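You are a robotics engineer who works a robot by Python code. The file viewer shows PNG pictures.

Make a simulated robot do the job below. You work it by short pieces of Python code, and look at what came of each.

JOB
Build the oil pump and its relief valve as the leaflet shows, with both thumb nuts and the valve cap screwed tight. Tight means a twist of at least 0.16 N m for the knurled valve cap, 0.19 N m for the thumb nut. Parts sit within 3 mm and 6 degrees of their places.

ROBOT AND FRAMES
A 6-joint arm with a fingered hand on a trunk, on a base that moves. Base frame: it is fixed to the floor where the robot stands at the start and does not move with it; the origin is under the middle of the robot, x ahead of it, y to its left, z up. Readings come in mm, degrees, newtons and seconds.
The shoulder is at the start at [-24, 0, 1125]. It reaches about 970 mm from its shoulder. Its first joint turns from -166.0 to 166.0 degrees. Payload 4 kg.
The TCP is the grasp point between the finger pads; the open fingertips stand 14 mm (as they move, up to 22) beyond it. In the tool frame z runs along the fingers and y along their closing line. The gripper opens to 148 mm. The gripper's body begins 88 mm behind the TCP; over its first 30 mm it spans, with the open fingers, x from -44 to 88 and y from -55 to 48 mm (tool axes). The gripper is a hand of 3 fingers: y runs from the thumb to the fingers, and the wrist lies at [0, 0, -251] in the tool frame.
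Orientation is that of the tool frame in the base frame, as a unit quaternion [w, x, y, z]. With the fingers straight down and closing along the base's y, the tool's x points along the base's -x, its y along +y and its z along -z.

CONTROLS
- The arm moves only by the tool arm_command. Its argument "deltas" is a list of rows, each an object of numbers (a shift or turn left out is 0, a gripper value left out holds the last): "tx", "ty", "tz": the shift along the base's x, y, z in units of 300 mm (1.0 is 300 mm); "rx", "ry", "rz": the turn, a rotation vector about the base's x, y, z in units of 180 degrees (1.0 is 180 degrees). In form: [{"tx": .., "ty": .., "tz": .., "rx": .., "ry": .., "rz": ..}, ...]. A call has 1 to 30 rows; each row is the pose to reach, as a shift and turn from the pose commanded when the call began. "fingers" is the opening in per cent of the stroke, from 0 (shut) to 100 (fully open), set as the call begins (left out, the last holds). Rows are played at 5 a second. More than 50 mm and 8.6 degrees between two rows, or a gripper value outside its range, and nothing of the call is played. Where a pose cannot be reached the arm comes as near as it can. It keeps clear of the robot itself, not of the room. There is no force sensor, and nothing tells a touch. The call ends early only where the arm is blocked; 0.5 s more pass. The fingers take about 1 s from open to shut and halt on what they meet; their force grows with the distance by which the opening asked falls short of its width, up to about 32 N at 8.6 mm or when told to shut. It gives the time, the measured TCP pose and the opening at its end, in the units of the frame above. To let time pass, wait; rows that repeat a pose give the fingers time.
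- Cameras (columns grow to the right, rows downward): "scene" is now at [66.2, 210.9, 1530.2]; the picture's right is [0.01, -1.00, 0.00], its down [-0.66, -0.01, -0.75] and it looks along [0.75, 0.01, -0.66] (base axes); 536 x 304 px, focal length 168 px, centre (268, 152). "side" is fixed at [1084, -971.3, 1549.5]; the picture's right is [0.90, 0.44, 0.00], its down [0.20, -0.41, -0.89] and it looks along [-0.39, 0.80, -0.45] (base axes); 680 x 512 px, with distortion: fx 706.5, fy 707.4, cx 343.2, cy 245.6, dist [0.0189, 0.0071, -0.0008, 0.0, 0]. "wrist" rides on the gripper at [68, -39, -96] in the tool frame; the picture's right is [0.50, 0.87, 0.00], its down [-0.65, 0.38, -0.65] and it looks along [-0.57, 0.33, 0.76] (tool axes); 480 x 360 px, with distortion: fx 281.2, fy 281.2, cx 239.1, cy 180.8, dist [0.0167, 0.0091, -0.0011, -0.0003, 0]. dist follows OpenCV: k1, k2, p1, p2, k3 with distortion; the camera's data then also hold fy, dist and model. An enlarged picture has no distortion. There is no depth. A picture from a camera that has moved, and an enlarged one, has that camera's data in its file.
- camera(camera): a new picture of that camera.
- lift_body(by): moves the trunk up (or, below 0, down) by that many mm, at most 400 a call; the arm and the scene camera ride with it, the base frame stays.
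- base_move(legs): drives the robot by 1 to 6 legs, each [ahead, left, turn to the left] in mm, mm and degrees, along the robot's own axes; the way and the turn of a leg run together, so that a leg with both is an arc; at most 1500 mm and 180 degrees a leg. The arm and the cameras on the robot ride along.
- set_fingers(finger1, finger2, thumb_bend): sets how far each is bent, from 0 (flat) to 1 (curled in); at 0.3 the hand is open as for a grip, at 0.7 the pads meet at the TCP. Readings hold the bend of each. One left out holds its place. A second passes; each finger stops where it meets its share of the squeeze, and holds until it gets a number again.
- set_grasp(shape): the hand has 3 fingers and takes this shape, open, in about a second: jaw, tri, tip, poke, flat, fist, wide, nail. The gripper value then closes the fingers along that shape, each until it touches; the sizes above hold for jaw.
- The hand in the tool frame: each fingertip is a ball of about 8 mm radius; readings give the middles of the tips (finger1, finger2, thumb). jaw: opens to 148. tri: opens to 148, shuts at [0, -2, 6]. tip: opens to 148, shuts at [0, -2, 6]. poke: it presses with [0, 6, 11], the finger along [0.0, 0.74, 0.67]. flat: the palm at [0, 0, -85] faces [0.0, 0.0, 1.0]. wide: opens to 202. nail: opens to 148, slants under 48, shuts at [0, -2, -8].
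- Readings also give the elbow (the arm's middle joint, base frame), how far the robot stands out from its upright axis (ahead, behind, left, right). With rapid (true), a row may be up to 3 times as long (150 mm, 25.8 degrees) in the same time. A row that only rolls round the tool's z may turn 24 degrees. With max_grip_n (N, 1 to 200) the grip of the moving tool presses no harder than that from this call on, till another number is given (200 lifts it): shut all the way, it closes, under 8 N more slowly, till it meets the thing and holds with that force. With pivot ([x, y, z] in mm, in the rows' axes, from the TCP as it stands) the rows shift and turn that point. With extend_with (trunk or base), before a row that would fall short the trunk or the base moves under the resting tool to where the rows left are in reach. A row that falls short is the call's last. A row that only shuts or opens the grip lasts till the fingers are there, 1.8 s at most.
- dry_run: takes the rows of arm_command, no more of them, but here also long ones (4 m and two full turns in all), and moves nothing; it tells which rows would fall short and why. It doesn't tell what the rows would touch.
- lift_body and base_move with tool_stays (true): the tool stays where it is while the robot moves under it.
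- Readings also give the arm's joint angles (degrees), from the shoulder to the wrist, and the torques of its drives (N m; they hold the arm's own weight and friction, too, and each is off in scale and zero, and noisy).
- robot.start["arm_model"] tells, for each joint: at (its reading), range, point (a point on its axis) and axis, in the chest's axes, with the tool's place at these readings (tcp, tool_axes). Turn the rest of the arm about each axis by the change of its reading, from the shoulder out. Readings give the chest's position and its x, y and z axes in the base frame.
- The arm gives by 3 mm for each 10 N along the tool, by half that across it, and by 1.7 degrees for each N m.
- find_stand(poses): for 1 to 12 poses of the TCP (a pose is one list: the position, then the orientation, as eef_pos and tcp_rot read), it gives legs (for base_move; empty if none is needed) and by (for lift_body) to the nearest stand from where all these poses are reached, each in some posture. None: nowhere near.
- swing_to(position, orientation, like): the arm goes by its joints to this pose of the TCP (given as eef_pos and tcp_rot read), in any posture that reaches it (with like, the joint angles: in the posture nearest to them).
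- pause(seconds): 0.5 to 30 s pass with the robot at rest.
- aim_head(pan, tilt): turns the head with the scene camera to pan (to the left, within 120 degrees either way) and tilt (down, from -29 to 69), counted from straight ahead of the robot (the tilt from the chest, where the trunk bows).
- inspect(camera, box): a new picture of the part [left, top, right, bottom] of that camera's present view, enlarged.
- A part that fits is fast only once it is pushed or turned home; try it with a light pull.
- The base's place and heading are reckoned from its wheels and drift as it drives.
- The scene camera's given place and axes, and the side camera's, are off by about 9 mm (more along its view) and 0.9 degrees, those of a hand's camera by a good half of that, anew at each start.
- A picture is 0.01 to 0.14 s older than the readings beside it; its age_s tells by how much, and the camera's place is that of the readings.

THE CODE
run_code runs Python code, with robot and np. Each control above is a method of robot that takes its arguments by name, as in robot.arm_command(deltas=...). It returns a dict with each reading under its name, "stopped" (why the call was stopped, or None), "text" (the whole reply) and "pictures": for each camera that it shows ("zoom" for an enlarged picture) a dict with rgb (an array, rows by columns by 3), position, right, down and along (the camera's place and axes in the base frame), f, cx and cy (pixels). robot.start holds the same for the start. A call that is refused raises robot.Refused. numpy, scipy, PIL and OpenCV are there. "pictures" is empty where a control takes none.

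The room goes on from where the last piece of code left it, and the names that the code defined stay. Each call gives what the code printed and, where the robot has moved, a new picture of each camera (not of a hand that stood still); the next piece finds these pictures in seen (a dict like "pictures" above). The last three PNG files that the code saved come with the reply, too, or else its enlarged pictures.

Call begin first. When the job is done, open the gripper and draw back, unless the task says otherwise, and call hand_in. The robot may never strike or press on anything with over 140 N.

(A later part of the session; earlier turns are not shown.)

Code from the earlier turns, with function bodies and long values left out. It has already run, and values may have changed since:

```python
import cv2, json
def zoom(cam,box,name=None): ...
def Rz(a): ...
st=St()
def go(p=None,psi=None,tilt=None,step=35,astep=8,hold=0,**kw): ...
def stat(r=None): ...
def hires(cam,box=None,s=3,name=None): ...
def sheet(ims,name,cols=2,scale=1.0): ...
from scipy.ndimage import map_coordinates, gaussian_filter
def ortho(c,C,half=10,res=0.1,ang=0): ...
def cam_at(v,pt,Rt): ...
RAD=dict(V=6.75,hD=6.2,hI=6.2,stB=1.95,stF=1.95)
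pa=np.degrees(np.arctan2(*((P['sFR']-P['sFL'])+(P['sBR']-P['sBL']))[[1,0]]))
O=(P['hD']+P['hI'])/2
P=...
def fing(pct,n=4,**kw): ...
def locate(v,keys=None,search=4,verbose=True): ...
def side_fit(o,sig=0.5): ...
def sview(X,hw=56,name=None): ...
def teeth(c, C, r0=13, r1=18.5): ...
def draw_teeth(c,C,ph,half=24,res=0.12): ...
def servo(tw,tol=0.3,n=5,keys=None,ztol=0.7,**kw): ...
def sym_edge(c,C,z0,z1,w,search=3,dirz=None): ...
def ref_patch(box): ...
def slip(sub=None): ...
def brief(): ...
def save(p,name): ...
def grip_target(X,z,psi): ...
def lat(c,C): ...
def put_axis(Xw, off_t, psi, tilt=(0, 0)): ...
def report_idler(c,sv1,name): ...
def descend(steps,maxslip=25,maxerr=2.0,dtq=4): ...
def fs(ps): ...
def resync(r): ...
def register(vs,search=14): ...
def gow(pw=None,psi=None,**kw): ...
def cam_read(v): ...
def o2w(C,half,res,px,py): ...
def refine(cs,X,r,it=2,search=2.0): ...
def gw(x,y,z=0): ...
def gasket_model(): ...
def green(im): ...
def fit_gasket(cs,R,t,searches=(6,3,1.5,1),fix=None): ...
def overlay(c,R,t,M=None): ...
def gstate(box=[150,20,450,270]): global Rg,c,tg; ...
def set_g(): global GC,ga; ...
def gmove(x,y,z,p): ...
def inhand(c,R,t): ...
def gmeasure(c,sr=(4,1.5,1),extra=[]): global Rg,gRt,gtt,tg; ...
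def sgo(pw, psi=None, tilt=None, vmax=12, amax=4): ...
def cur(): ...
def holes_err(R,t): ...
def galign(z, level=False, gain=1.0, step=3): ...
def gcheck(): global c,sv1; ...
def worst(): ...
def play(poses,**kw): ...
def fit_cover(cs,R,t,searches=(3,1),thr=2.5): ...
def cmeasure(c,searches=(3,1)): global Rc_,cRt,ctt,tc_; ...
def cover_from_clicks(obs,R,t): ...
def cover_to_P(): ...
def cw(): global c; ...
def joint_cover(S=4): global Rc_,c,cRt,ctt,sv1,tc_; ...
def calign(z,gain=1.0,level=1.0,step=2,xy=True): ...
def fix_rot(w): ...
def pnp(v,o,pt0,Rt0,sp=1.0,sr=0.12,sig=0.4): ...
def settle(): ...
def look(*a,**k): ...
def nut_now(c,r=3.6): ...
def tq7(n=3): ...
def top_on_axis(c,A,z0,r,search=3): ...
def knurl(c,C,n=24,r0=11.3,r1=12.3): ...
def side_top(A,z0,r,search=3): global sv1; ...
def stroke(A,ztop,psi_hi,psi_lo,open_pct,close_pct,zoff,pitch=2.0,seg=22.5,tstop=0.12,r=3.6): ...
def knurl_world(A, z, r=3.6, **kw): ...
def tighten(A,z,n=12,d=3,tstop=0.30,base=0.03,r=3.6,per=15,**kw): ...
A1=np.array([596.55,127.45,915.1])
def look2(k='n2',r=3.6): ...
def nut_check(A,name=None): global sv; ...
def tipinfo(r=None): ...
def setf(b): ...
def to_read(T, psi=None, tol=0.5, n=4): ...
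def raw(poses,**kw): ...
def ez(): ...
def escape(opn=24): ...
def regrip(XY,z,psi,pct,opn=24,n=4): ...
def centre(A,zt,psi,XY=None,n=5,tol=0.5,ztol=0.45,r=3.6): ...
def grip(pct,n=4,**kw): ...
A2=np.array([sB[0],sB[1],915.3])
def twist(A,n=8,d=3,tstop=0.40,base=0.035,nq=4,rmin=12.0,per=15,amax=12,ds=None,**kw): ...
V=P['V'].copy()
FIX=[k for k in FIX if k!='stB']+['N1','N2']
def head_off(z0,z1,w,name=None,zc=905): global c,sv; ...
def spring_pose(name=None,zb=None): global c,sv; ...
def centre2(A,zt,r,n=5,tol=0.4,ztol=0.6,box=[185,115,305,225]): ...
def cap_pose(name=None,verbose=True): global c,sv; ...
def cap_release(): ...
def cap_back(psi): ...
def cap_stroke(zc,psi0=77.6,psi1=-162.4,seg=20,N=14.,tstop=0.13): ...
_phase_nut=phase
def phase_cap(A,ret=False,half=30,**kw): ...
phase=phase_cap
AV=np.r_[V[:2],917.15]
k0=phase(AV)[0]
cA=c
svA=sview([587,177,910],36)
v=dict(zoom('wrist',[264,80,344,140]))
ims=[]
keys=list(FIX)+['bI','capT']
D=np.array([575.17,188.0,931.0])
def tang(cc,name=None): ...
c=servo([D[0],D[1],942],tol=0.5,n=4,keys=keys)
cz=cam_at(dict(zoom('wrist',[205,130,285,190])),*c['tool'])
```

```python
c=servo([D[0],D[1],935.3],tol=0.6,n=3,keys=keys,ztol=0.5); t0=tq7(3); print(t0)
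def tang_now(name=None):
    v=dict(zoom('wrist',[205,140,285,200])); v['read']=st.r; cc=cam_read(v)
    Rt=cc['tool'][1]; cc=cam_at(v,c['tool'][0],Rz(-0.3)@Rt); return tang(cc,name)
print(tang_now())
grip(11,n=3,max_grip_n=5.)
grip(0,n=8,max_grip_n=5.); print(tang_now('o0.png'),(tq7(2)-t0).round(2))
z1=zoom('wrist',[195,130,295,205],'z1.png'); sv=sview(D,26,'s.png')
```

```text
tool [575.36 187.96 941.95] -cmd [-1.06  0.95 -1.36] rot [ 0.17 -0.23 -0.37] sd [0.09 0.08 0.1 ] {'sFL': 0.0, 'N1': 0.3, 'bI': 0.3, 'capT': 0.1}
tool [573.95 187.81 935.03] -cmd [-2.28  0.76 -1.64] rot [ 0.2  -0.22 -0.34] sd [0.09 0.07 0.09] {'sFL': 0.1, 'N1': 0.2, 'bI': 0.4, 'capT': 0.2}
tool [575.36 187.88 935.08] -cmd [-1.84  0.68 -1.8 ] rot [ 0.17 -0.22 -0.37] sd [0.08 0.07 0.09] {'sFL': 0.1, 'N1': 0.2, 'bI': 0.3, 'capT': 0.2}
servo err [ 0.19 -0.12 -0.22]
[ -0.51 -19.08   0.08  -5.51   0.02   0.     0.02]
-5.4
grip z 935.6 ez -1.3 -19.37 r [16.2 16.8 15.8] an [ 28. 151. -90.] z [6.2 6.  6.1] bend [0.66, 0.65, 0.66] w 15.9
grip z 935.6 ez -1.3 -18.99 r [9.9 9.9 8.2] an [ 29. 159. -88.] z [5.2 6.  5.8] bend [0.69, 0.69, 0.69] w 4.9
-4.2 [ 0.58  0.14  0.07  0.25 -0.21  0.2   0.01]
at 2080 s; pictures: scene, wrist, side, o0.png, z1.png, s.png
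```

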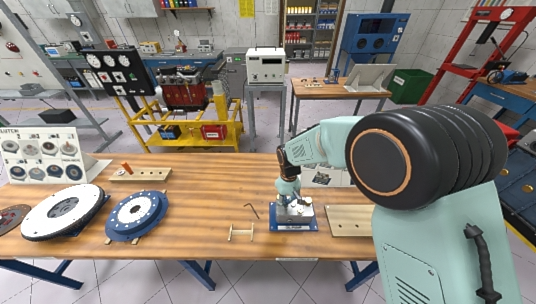

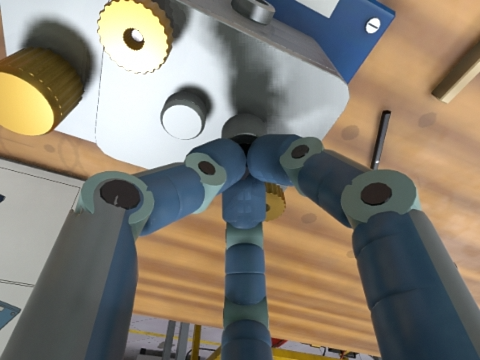

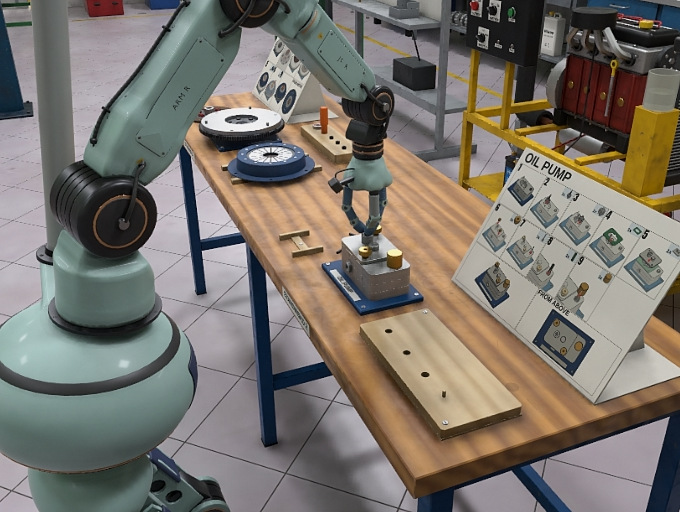

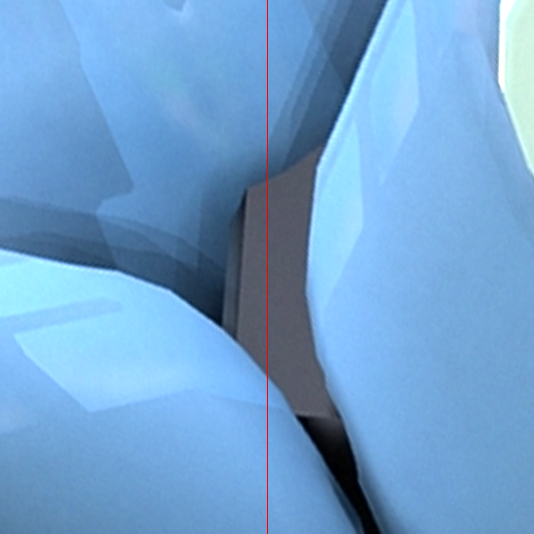

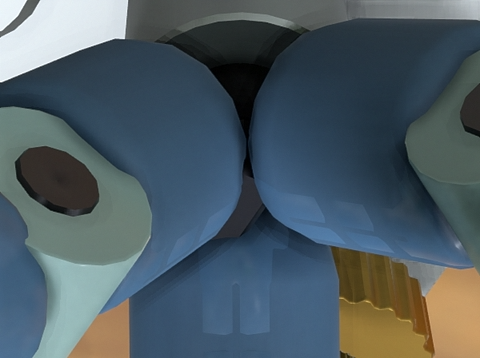

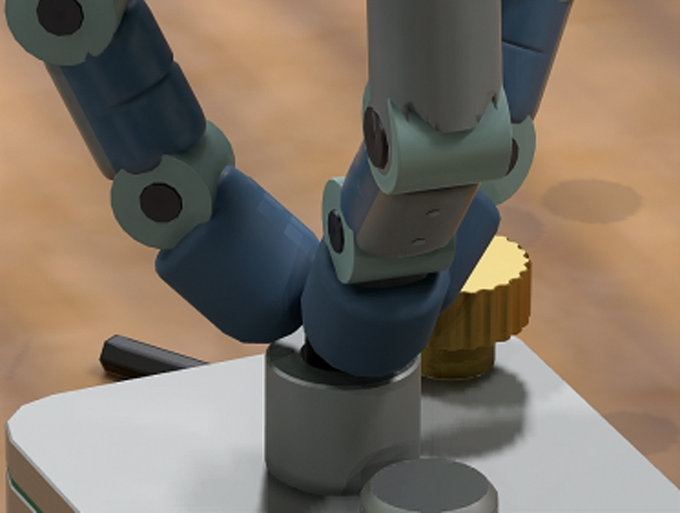

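```python
for i in range(5):
    raw([(st.p,st.psi+2,st.tilt)]); t=tq7(2); a=tang_now('o0.png'); print(st.psi,a,(t-t0).round(2),tipinfo())
    if a>-1.0 or abs(t[6]-t0[6])>0.1: break
grip(10,n=3); grip(20,n=3)
go(st.p+[0,0,8],step=4,hold=1)
c=look(keys); cz=cam_at(dict(zoom('wrist',[205,130,285,190])),*c['tool']); print('tang',tang(cz,'o.png'))
sv=sview(D,26,'s.png')
```

```text
42.78143664942087 -3.0 [ 1.3   0.23  0.17  0.33 -0.43  0.22 -0.01] r [10.7  9.9  7.4] an [ 29. 159. -84.] z [5.7 6.  4.7] bend [0.69, 0.69, 0.69] w 4.3
44.78143664942087 -1.4 [ 1.25  0.16  0.16  0.34 -0.44  0.24 -0.01] r [10.7  9.9  7.4] an [ 29. 159. -84.] z [5.7 6.  4.7] bend [0.69, 0.69, 0.69] w 4.3
46.78143664942087 0.8 [ 1.56 -0.06  0.11  0.14 -0.52  0.18 -0.01] r [10.4  9.9  8.1] an [ 30. 159. -96.] z [5.2 6.  5. ] bend [0.69, 0.69, 0.69] w 5.9
grip z 935.8 ez -1.1 -19.06 r [15.6 15.2 15.1] an [ 27. 153. -89.] z [5.6 5.6 6.4] bend [0.66, 0.66, 0.67] w 13.5
grip z 935.8 ez -1.1 -19.04 r [22.9 22.9 22.9] an [ 30. 153. -90.] z [5.8 6.1 5.9] bend [0.62, 0.62, 0.62] w 28.5
tool [575.59 187.77 942.67] -cmd [-1.61  0.57 -2.21] rot [ 0.17 -0.1  -0.48] sd [0.09 0.09 0.1 ] {'sFL': 0.1, 'N1': 0.3, 'bI': 0.2, 'capT': 0.3}
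tang -3.6
at 2088 s; pictures: scene, wrist, side, o0.png, o.png, s.png
```

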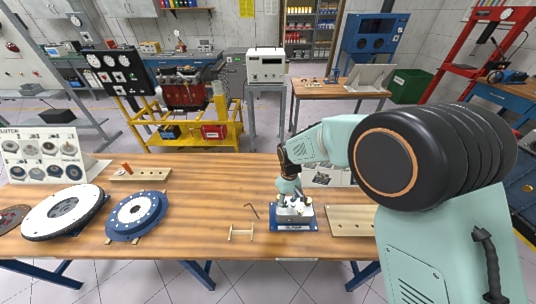

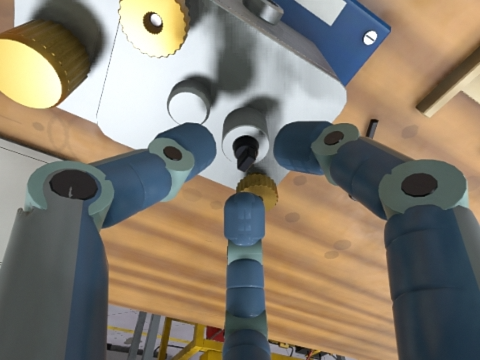

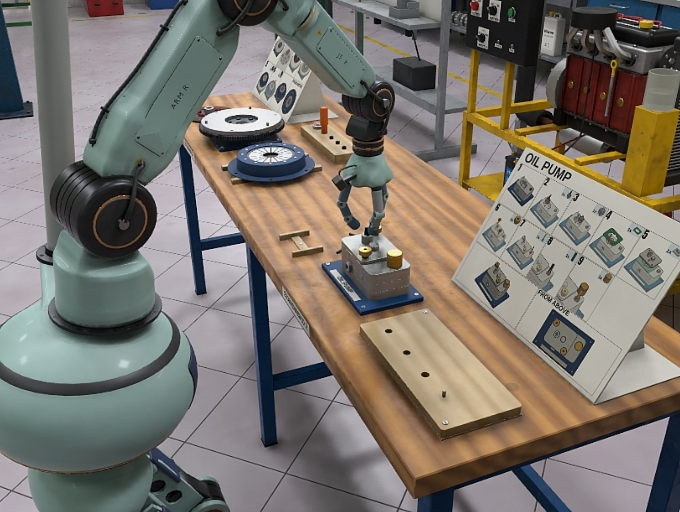

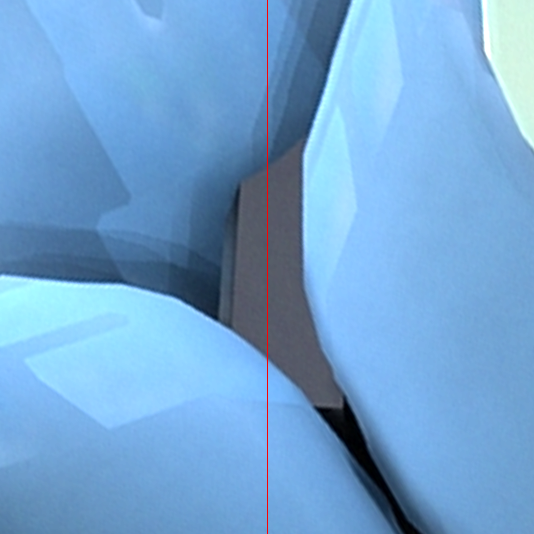

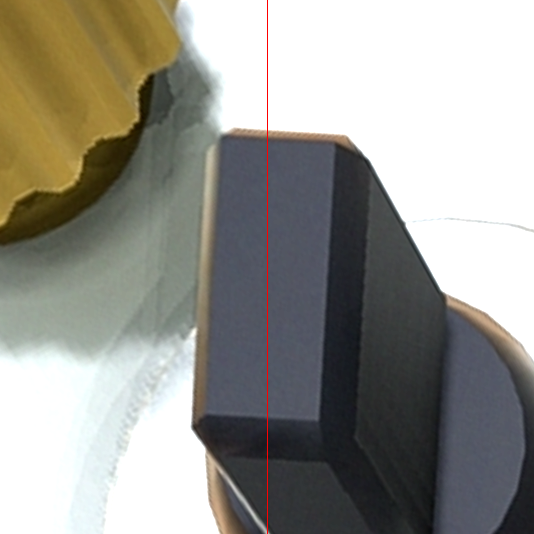

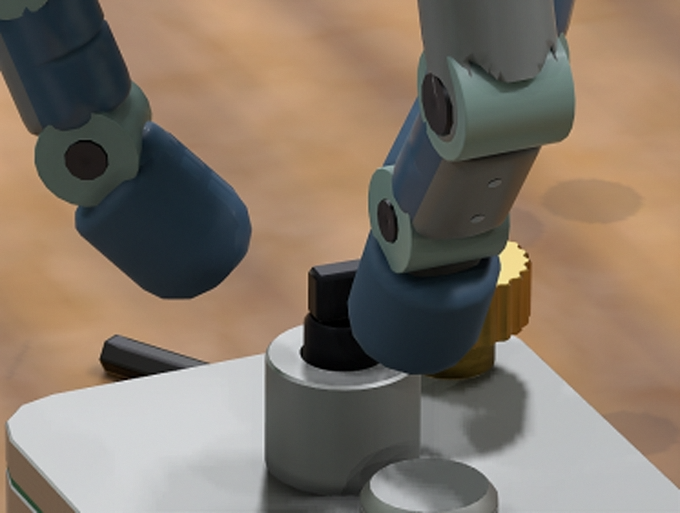

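```python
go(psi=43.5)
c=servo([D[0],D[1],935.3],tol=0.6,n=3,keys=keys,ztol=0.5)
grip(11,n=3,max_grip_n=5.); grip(0,n=8,max_grip_n=5.)
for i in range(3):
    raw([(st.p,st.psi+2.2,st.tilt)]); t=tq7(2); print(st.psi,(t-t0).round(2),tipinfo())
    if abs(t[6]-t0[6])>0.1: break
z1=zoom('wrist',[195,130,295,205],'z1.png')
grip(10,n=3); grip(20,n=3)
go(st.p+[0,0,8],step=4,hold=1)
c=look(keys); cz=cam_at(dict(zoom('wrist',[205,130,285,190])),*c['tool']); print('tang',tang(cz,'o.png'))
```

```text
tool [575.54 187.71 942.74] -cmd [-1.67  0.51 -2.14] rot [ 0.21 -0.15 -0.18] sd [0.09 0.08 0.1 ] {'sFL': 0.0, 'N1': 0.2, 'bI': 0.2, 'capT': 0.1}
tool [574.85 188.43 935.65] -cmd [-1.99  0.94 -1.8 ] rot [ 0.19 -0.09 -0.16] sd [0.08 0.08 0.1 ] {'sFL': 0.2, 'N1': 0.3, 'bI': 0.3, 'capT': 0.3}
servo err [-0.32  0.43  0.35]
grip z 936.1 ez -1.3 -18.93 r [16.2 16.4 16.1] an [ 31. 151. -92.] z [6.1 5.5 6.4] bend [0.66, 0.66, 0.66] w 15.9
grip z 935.6 ez -1.8 -19.37 r [11.4  9.5  8. ] an [ 36. 144. -86.] z [5.1 5.1 4.9] bend [0.69, 0.7, 0.69] w 5.3
45.7 [ 0.1  -0.02  0.1  -0.07 -0.07 -0.02  0.02] r [9.4 9.5 8. ] an [ 39. 144. -86.] z [4.5 5.1 4.9] bend [0.69, 0.69, 0.69] w 5.1
47.900000000000006 [ 0.05 -0.13 -0.   -0.01 -0.08  0.02 -0.02] r [9.4 9.5 8. ] an [ 39. 144. -86.] z [4.5 5.1 4.9] bend [0.69, 0.7, 0.69] w 5.4
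50.10000000000001 [ 0.34 -0.95 -0.07 -0.34 -0.13  0.02 -0.01] r [9.4 8.  6.7] an [ 34. 148. -92.] z [5.  4.5 4.4] bend [0.7, 0.7, 0.69] w 5.2
grip z 935.6 ez -1.8 -18.97 r [15.1 13.5 15.1] an [ 30. 153. -92.] z [5.8 6.6 6. ] bend [0.66, 0.66, 0.66] w 14.1
grip z 935.6 ez -1.8 -19.1 r [23.1 22.8 22.3] an [ 29. 150. -91.] z [5.7 6.5 5.8] bend [0.62, 0.62, 0.62] w 29.7
tool [575.93 187.99 943.28] -cmd [-0.91  0.51 -2.16] rot [ 0.23 -0.12 -0.37] sd [0.08 0.08 0.1 ] {'sFL': 0.1, 'N1': 0.2, 'bI': 0.1, 'capT': 0.1}
tang -0.0
at 2102 s; pictures: scene, wrist, side, z1.png, o.png
```

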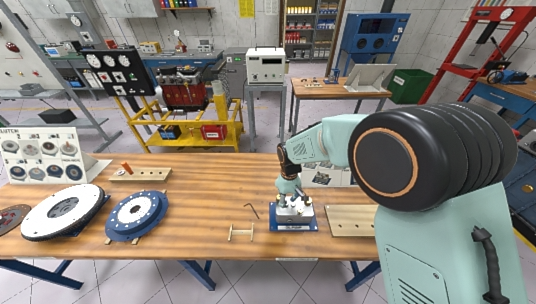

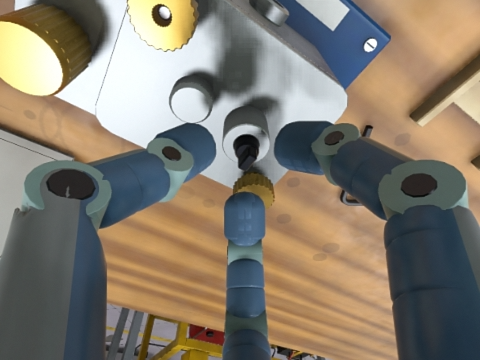

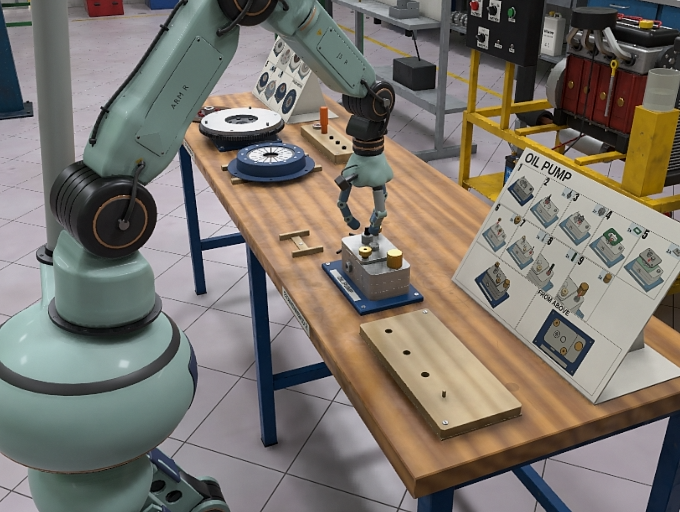

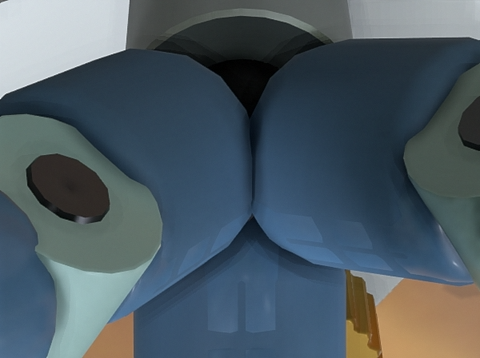

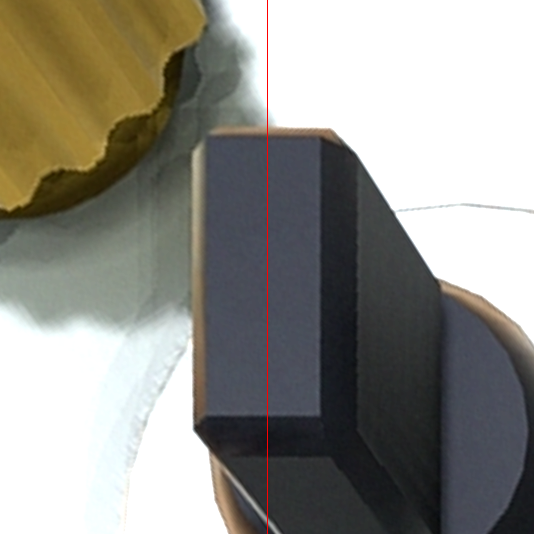

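```python
go(st.p+[0,0,22],step=10)
sgo([A2[0],A2[1],965],psi=50,vmax=15); sgo([A2[0],A2[1],940],vmax=10); settle()
print('nut2 (was 8.6)',_phase_nut(np.r_[A2[:2],915.0],box=[206,118,286,178])[:2])
sgo([A2[0],A2[1],970],vmax=12); sgo([A1[0],A1[1],970],psi=-12,vmax=18); sgo([A1[0],A1[1],942],vmax=10); settle()
print('nut1 (was 0.3)',_phase_nut(np.r_[A1[:2],915.0],box=[206,116,286,176])[:2])
sgo([A1[0],A1[1],1000],vmax=15)
fing(100,n=5,max_grip_n=200.)
sgo([540,60,1060],vmax=25)
print(side_top(A1,915,3.6),side_top(A2,915,3.6),side_top(AV,917.1,13.9))
sv=sview([605,168,890],62,'s.png')
a=hires('side',[170,80,680,460],2,'all.png'); stat()
```

```text
nut2 (was 8.6) (np.float64(8.804927290745951), np.float64(0.3415381217608933))
nut1 (was 0.3) (np.float64(0.19587823940907478), np.float64(0.3409694609766002))
(np.float64(915.0205895192465), np.float64(0.08363983471057726), np.float32(8.048628)) (np.float64(915.0421080779545), np.float64(0.06156659875387529), np.float32(7.676221)) (np.float64(917.1390551199029), np.float64(0.0027612348290825036), np.float32(6.0231266))
t 2119.6 cmd [ 542.9    58.9  1061.51] psi -12.4 err [-0.8  -0.4  -1.71] rot [ 0.01  0.11 -0.1 ] w 147.8 
   j [-14.6, 0.4, 0.0, 120.0, -2.3, 52.3, -14.3] tq [-0.21, -10.47, 0.26, -6.47, 0.13, 0.12, -0.03] 
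   tips [[71.1, 41.5, 6.3], [-71.0, 40.8, 5.5], [0.6, -82.1, 5.6]]
at 2120 s; pictures: scene, wrist, side, s.png, all.png
```

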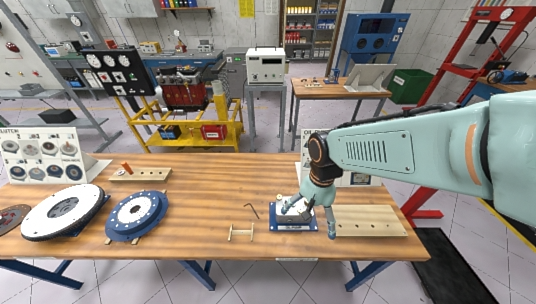

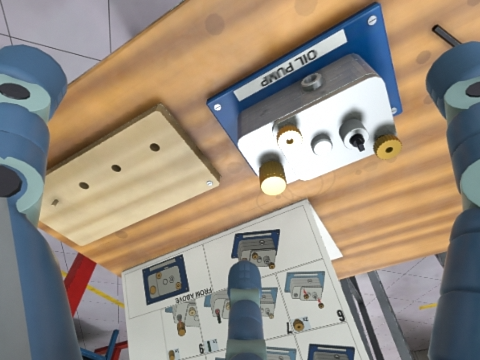

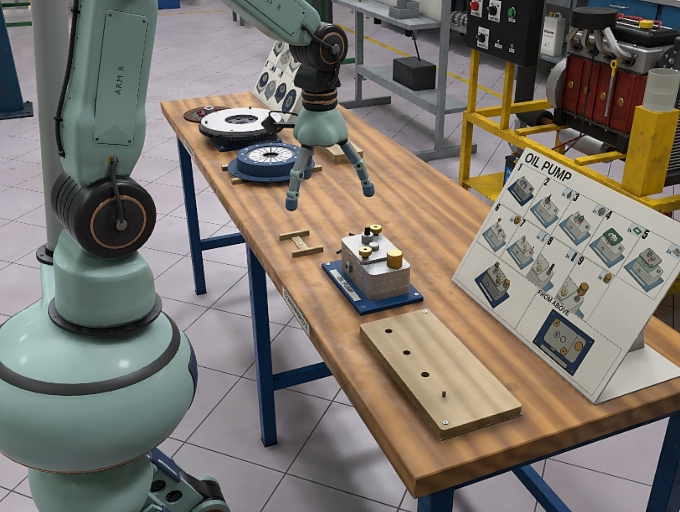

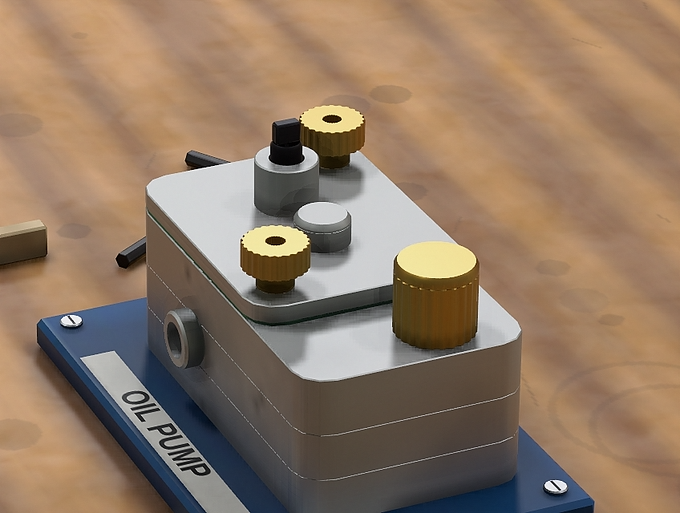

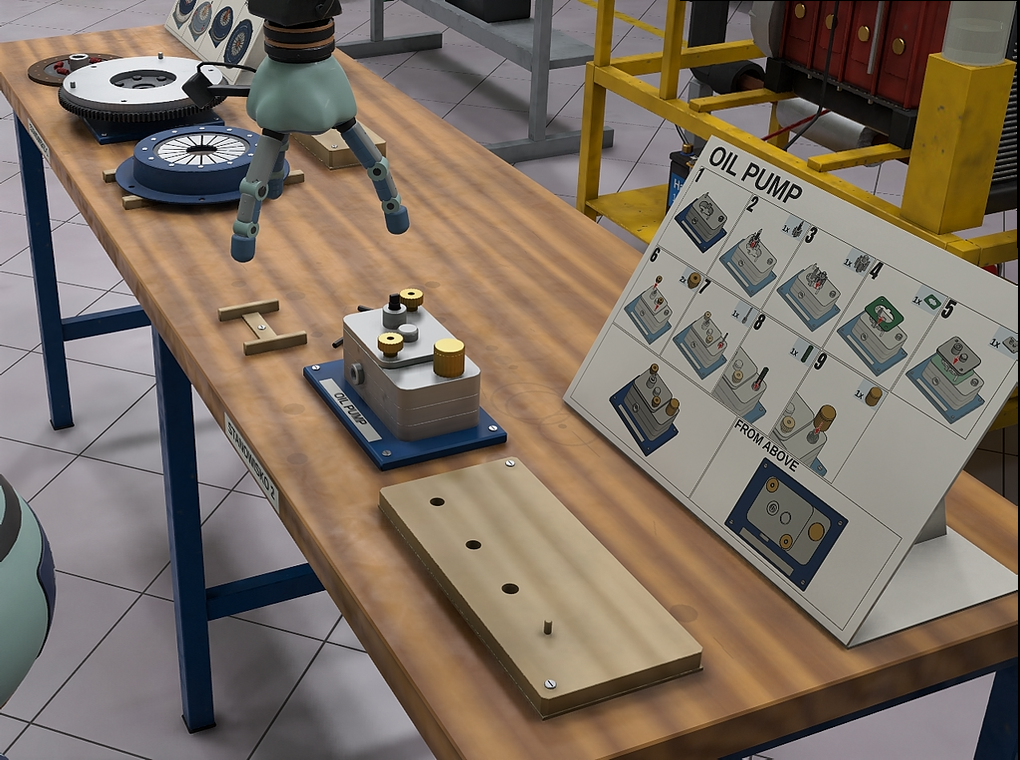

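Request:
hand_in()

```text
Handed in.
```

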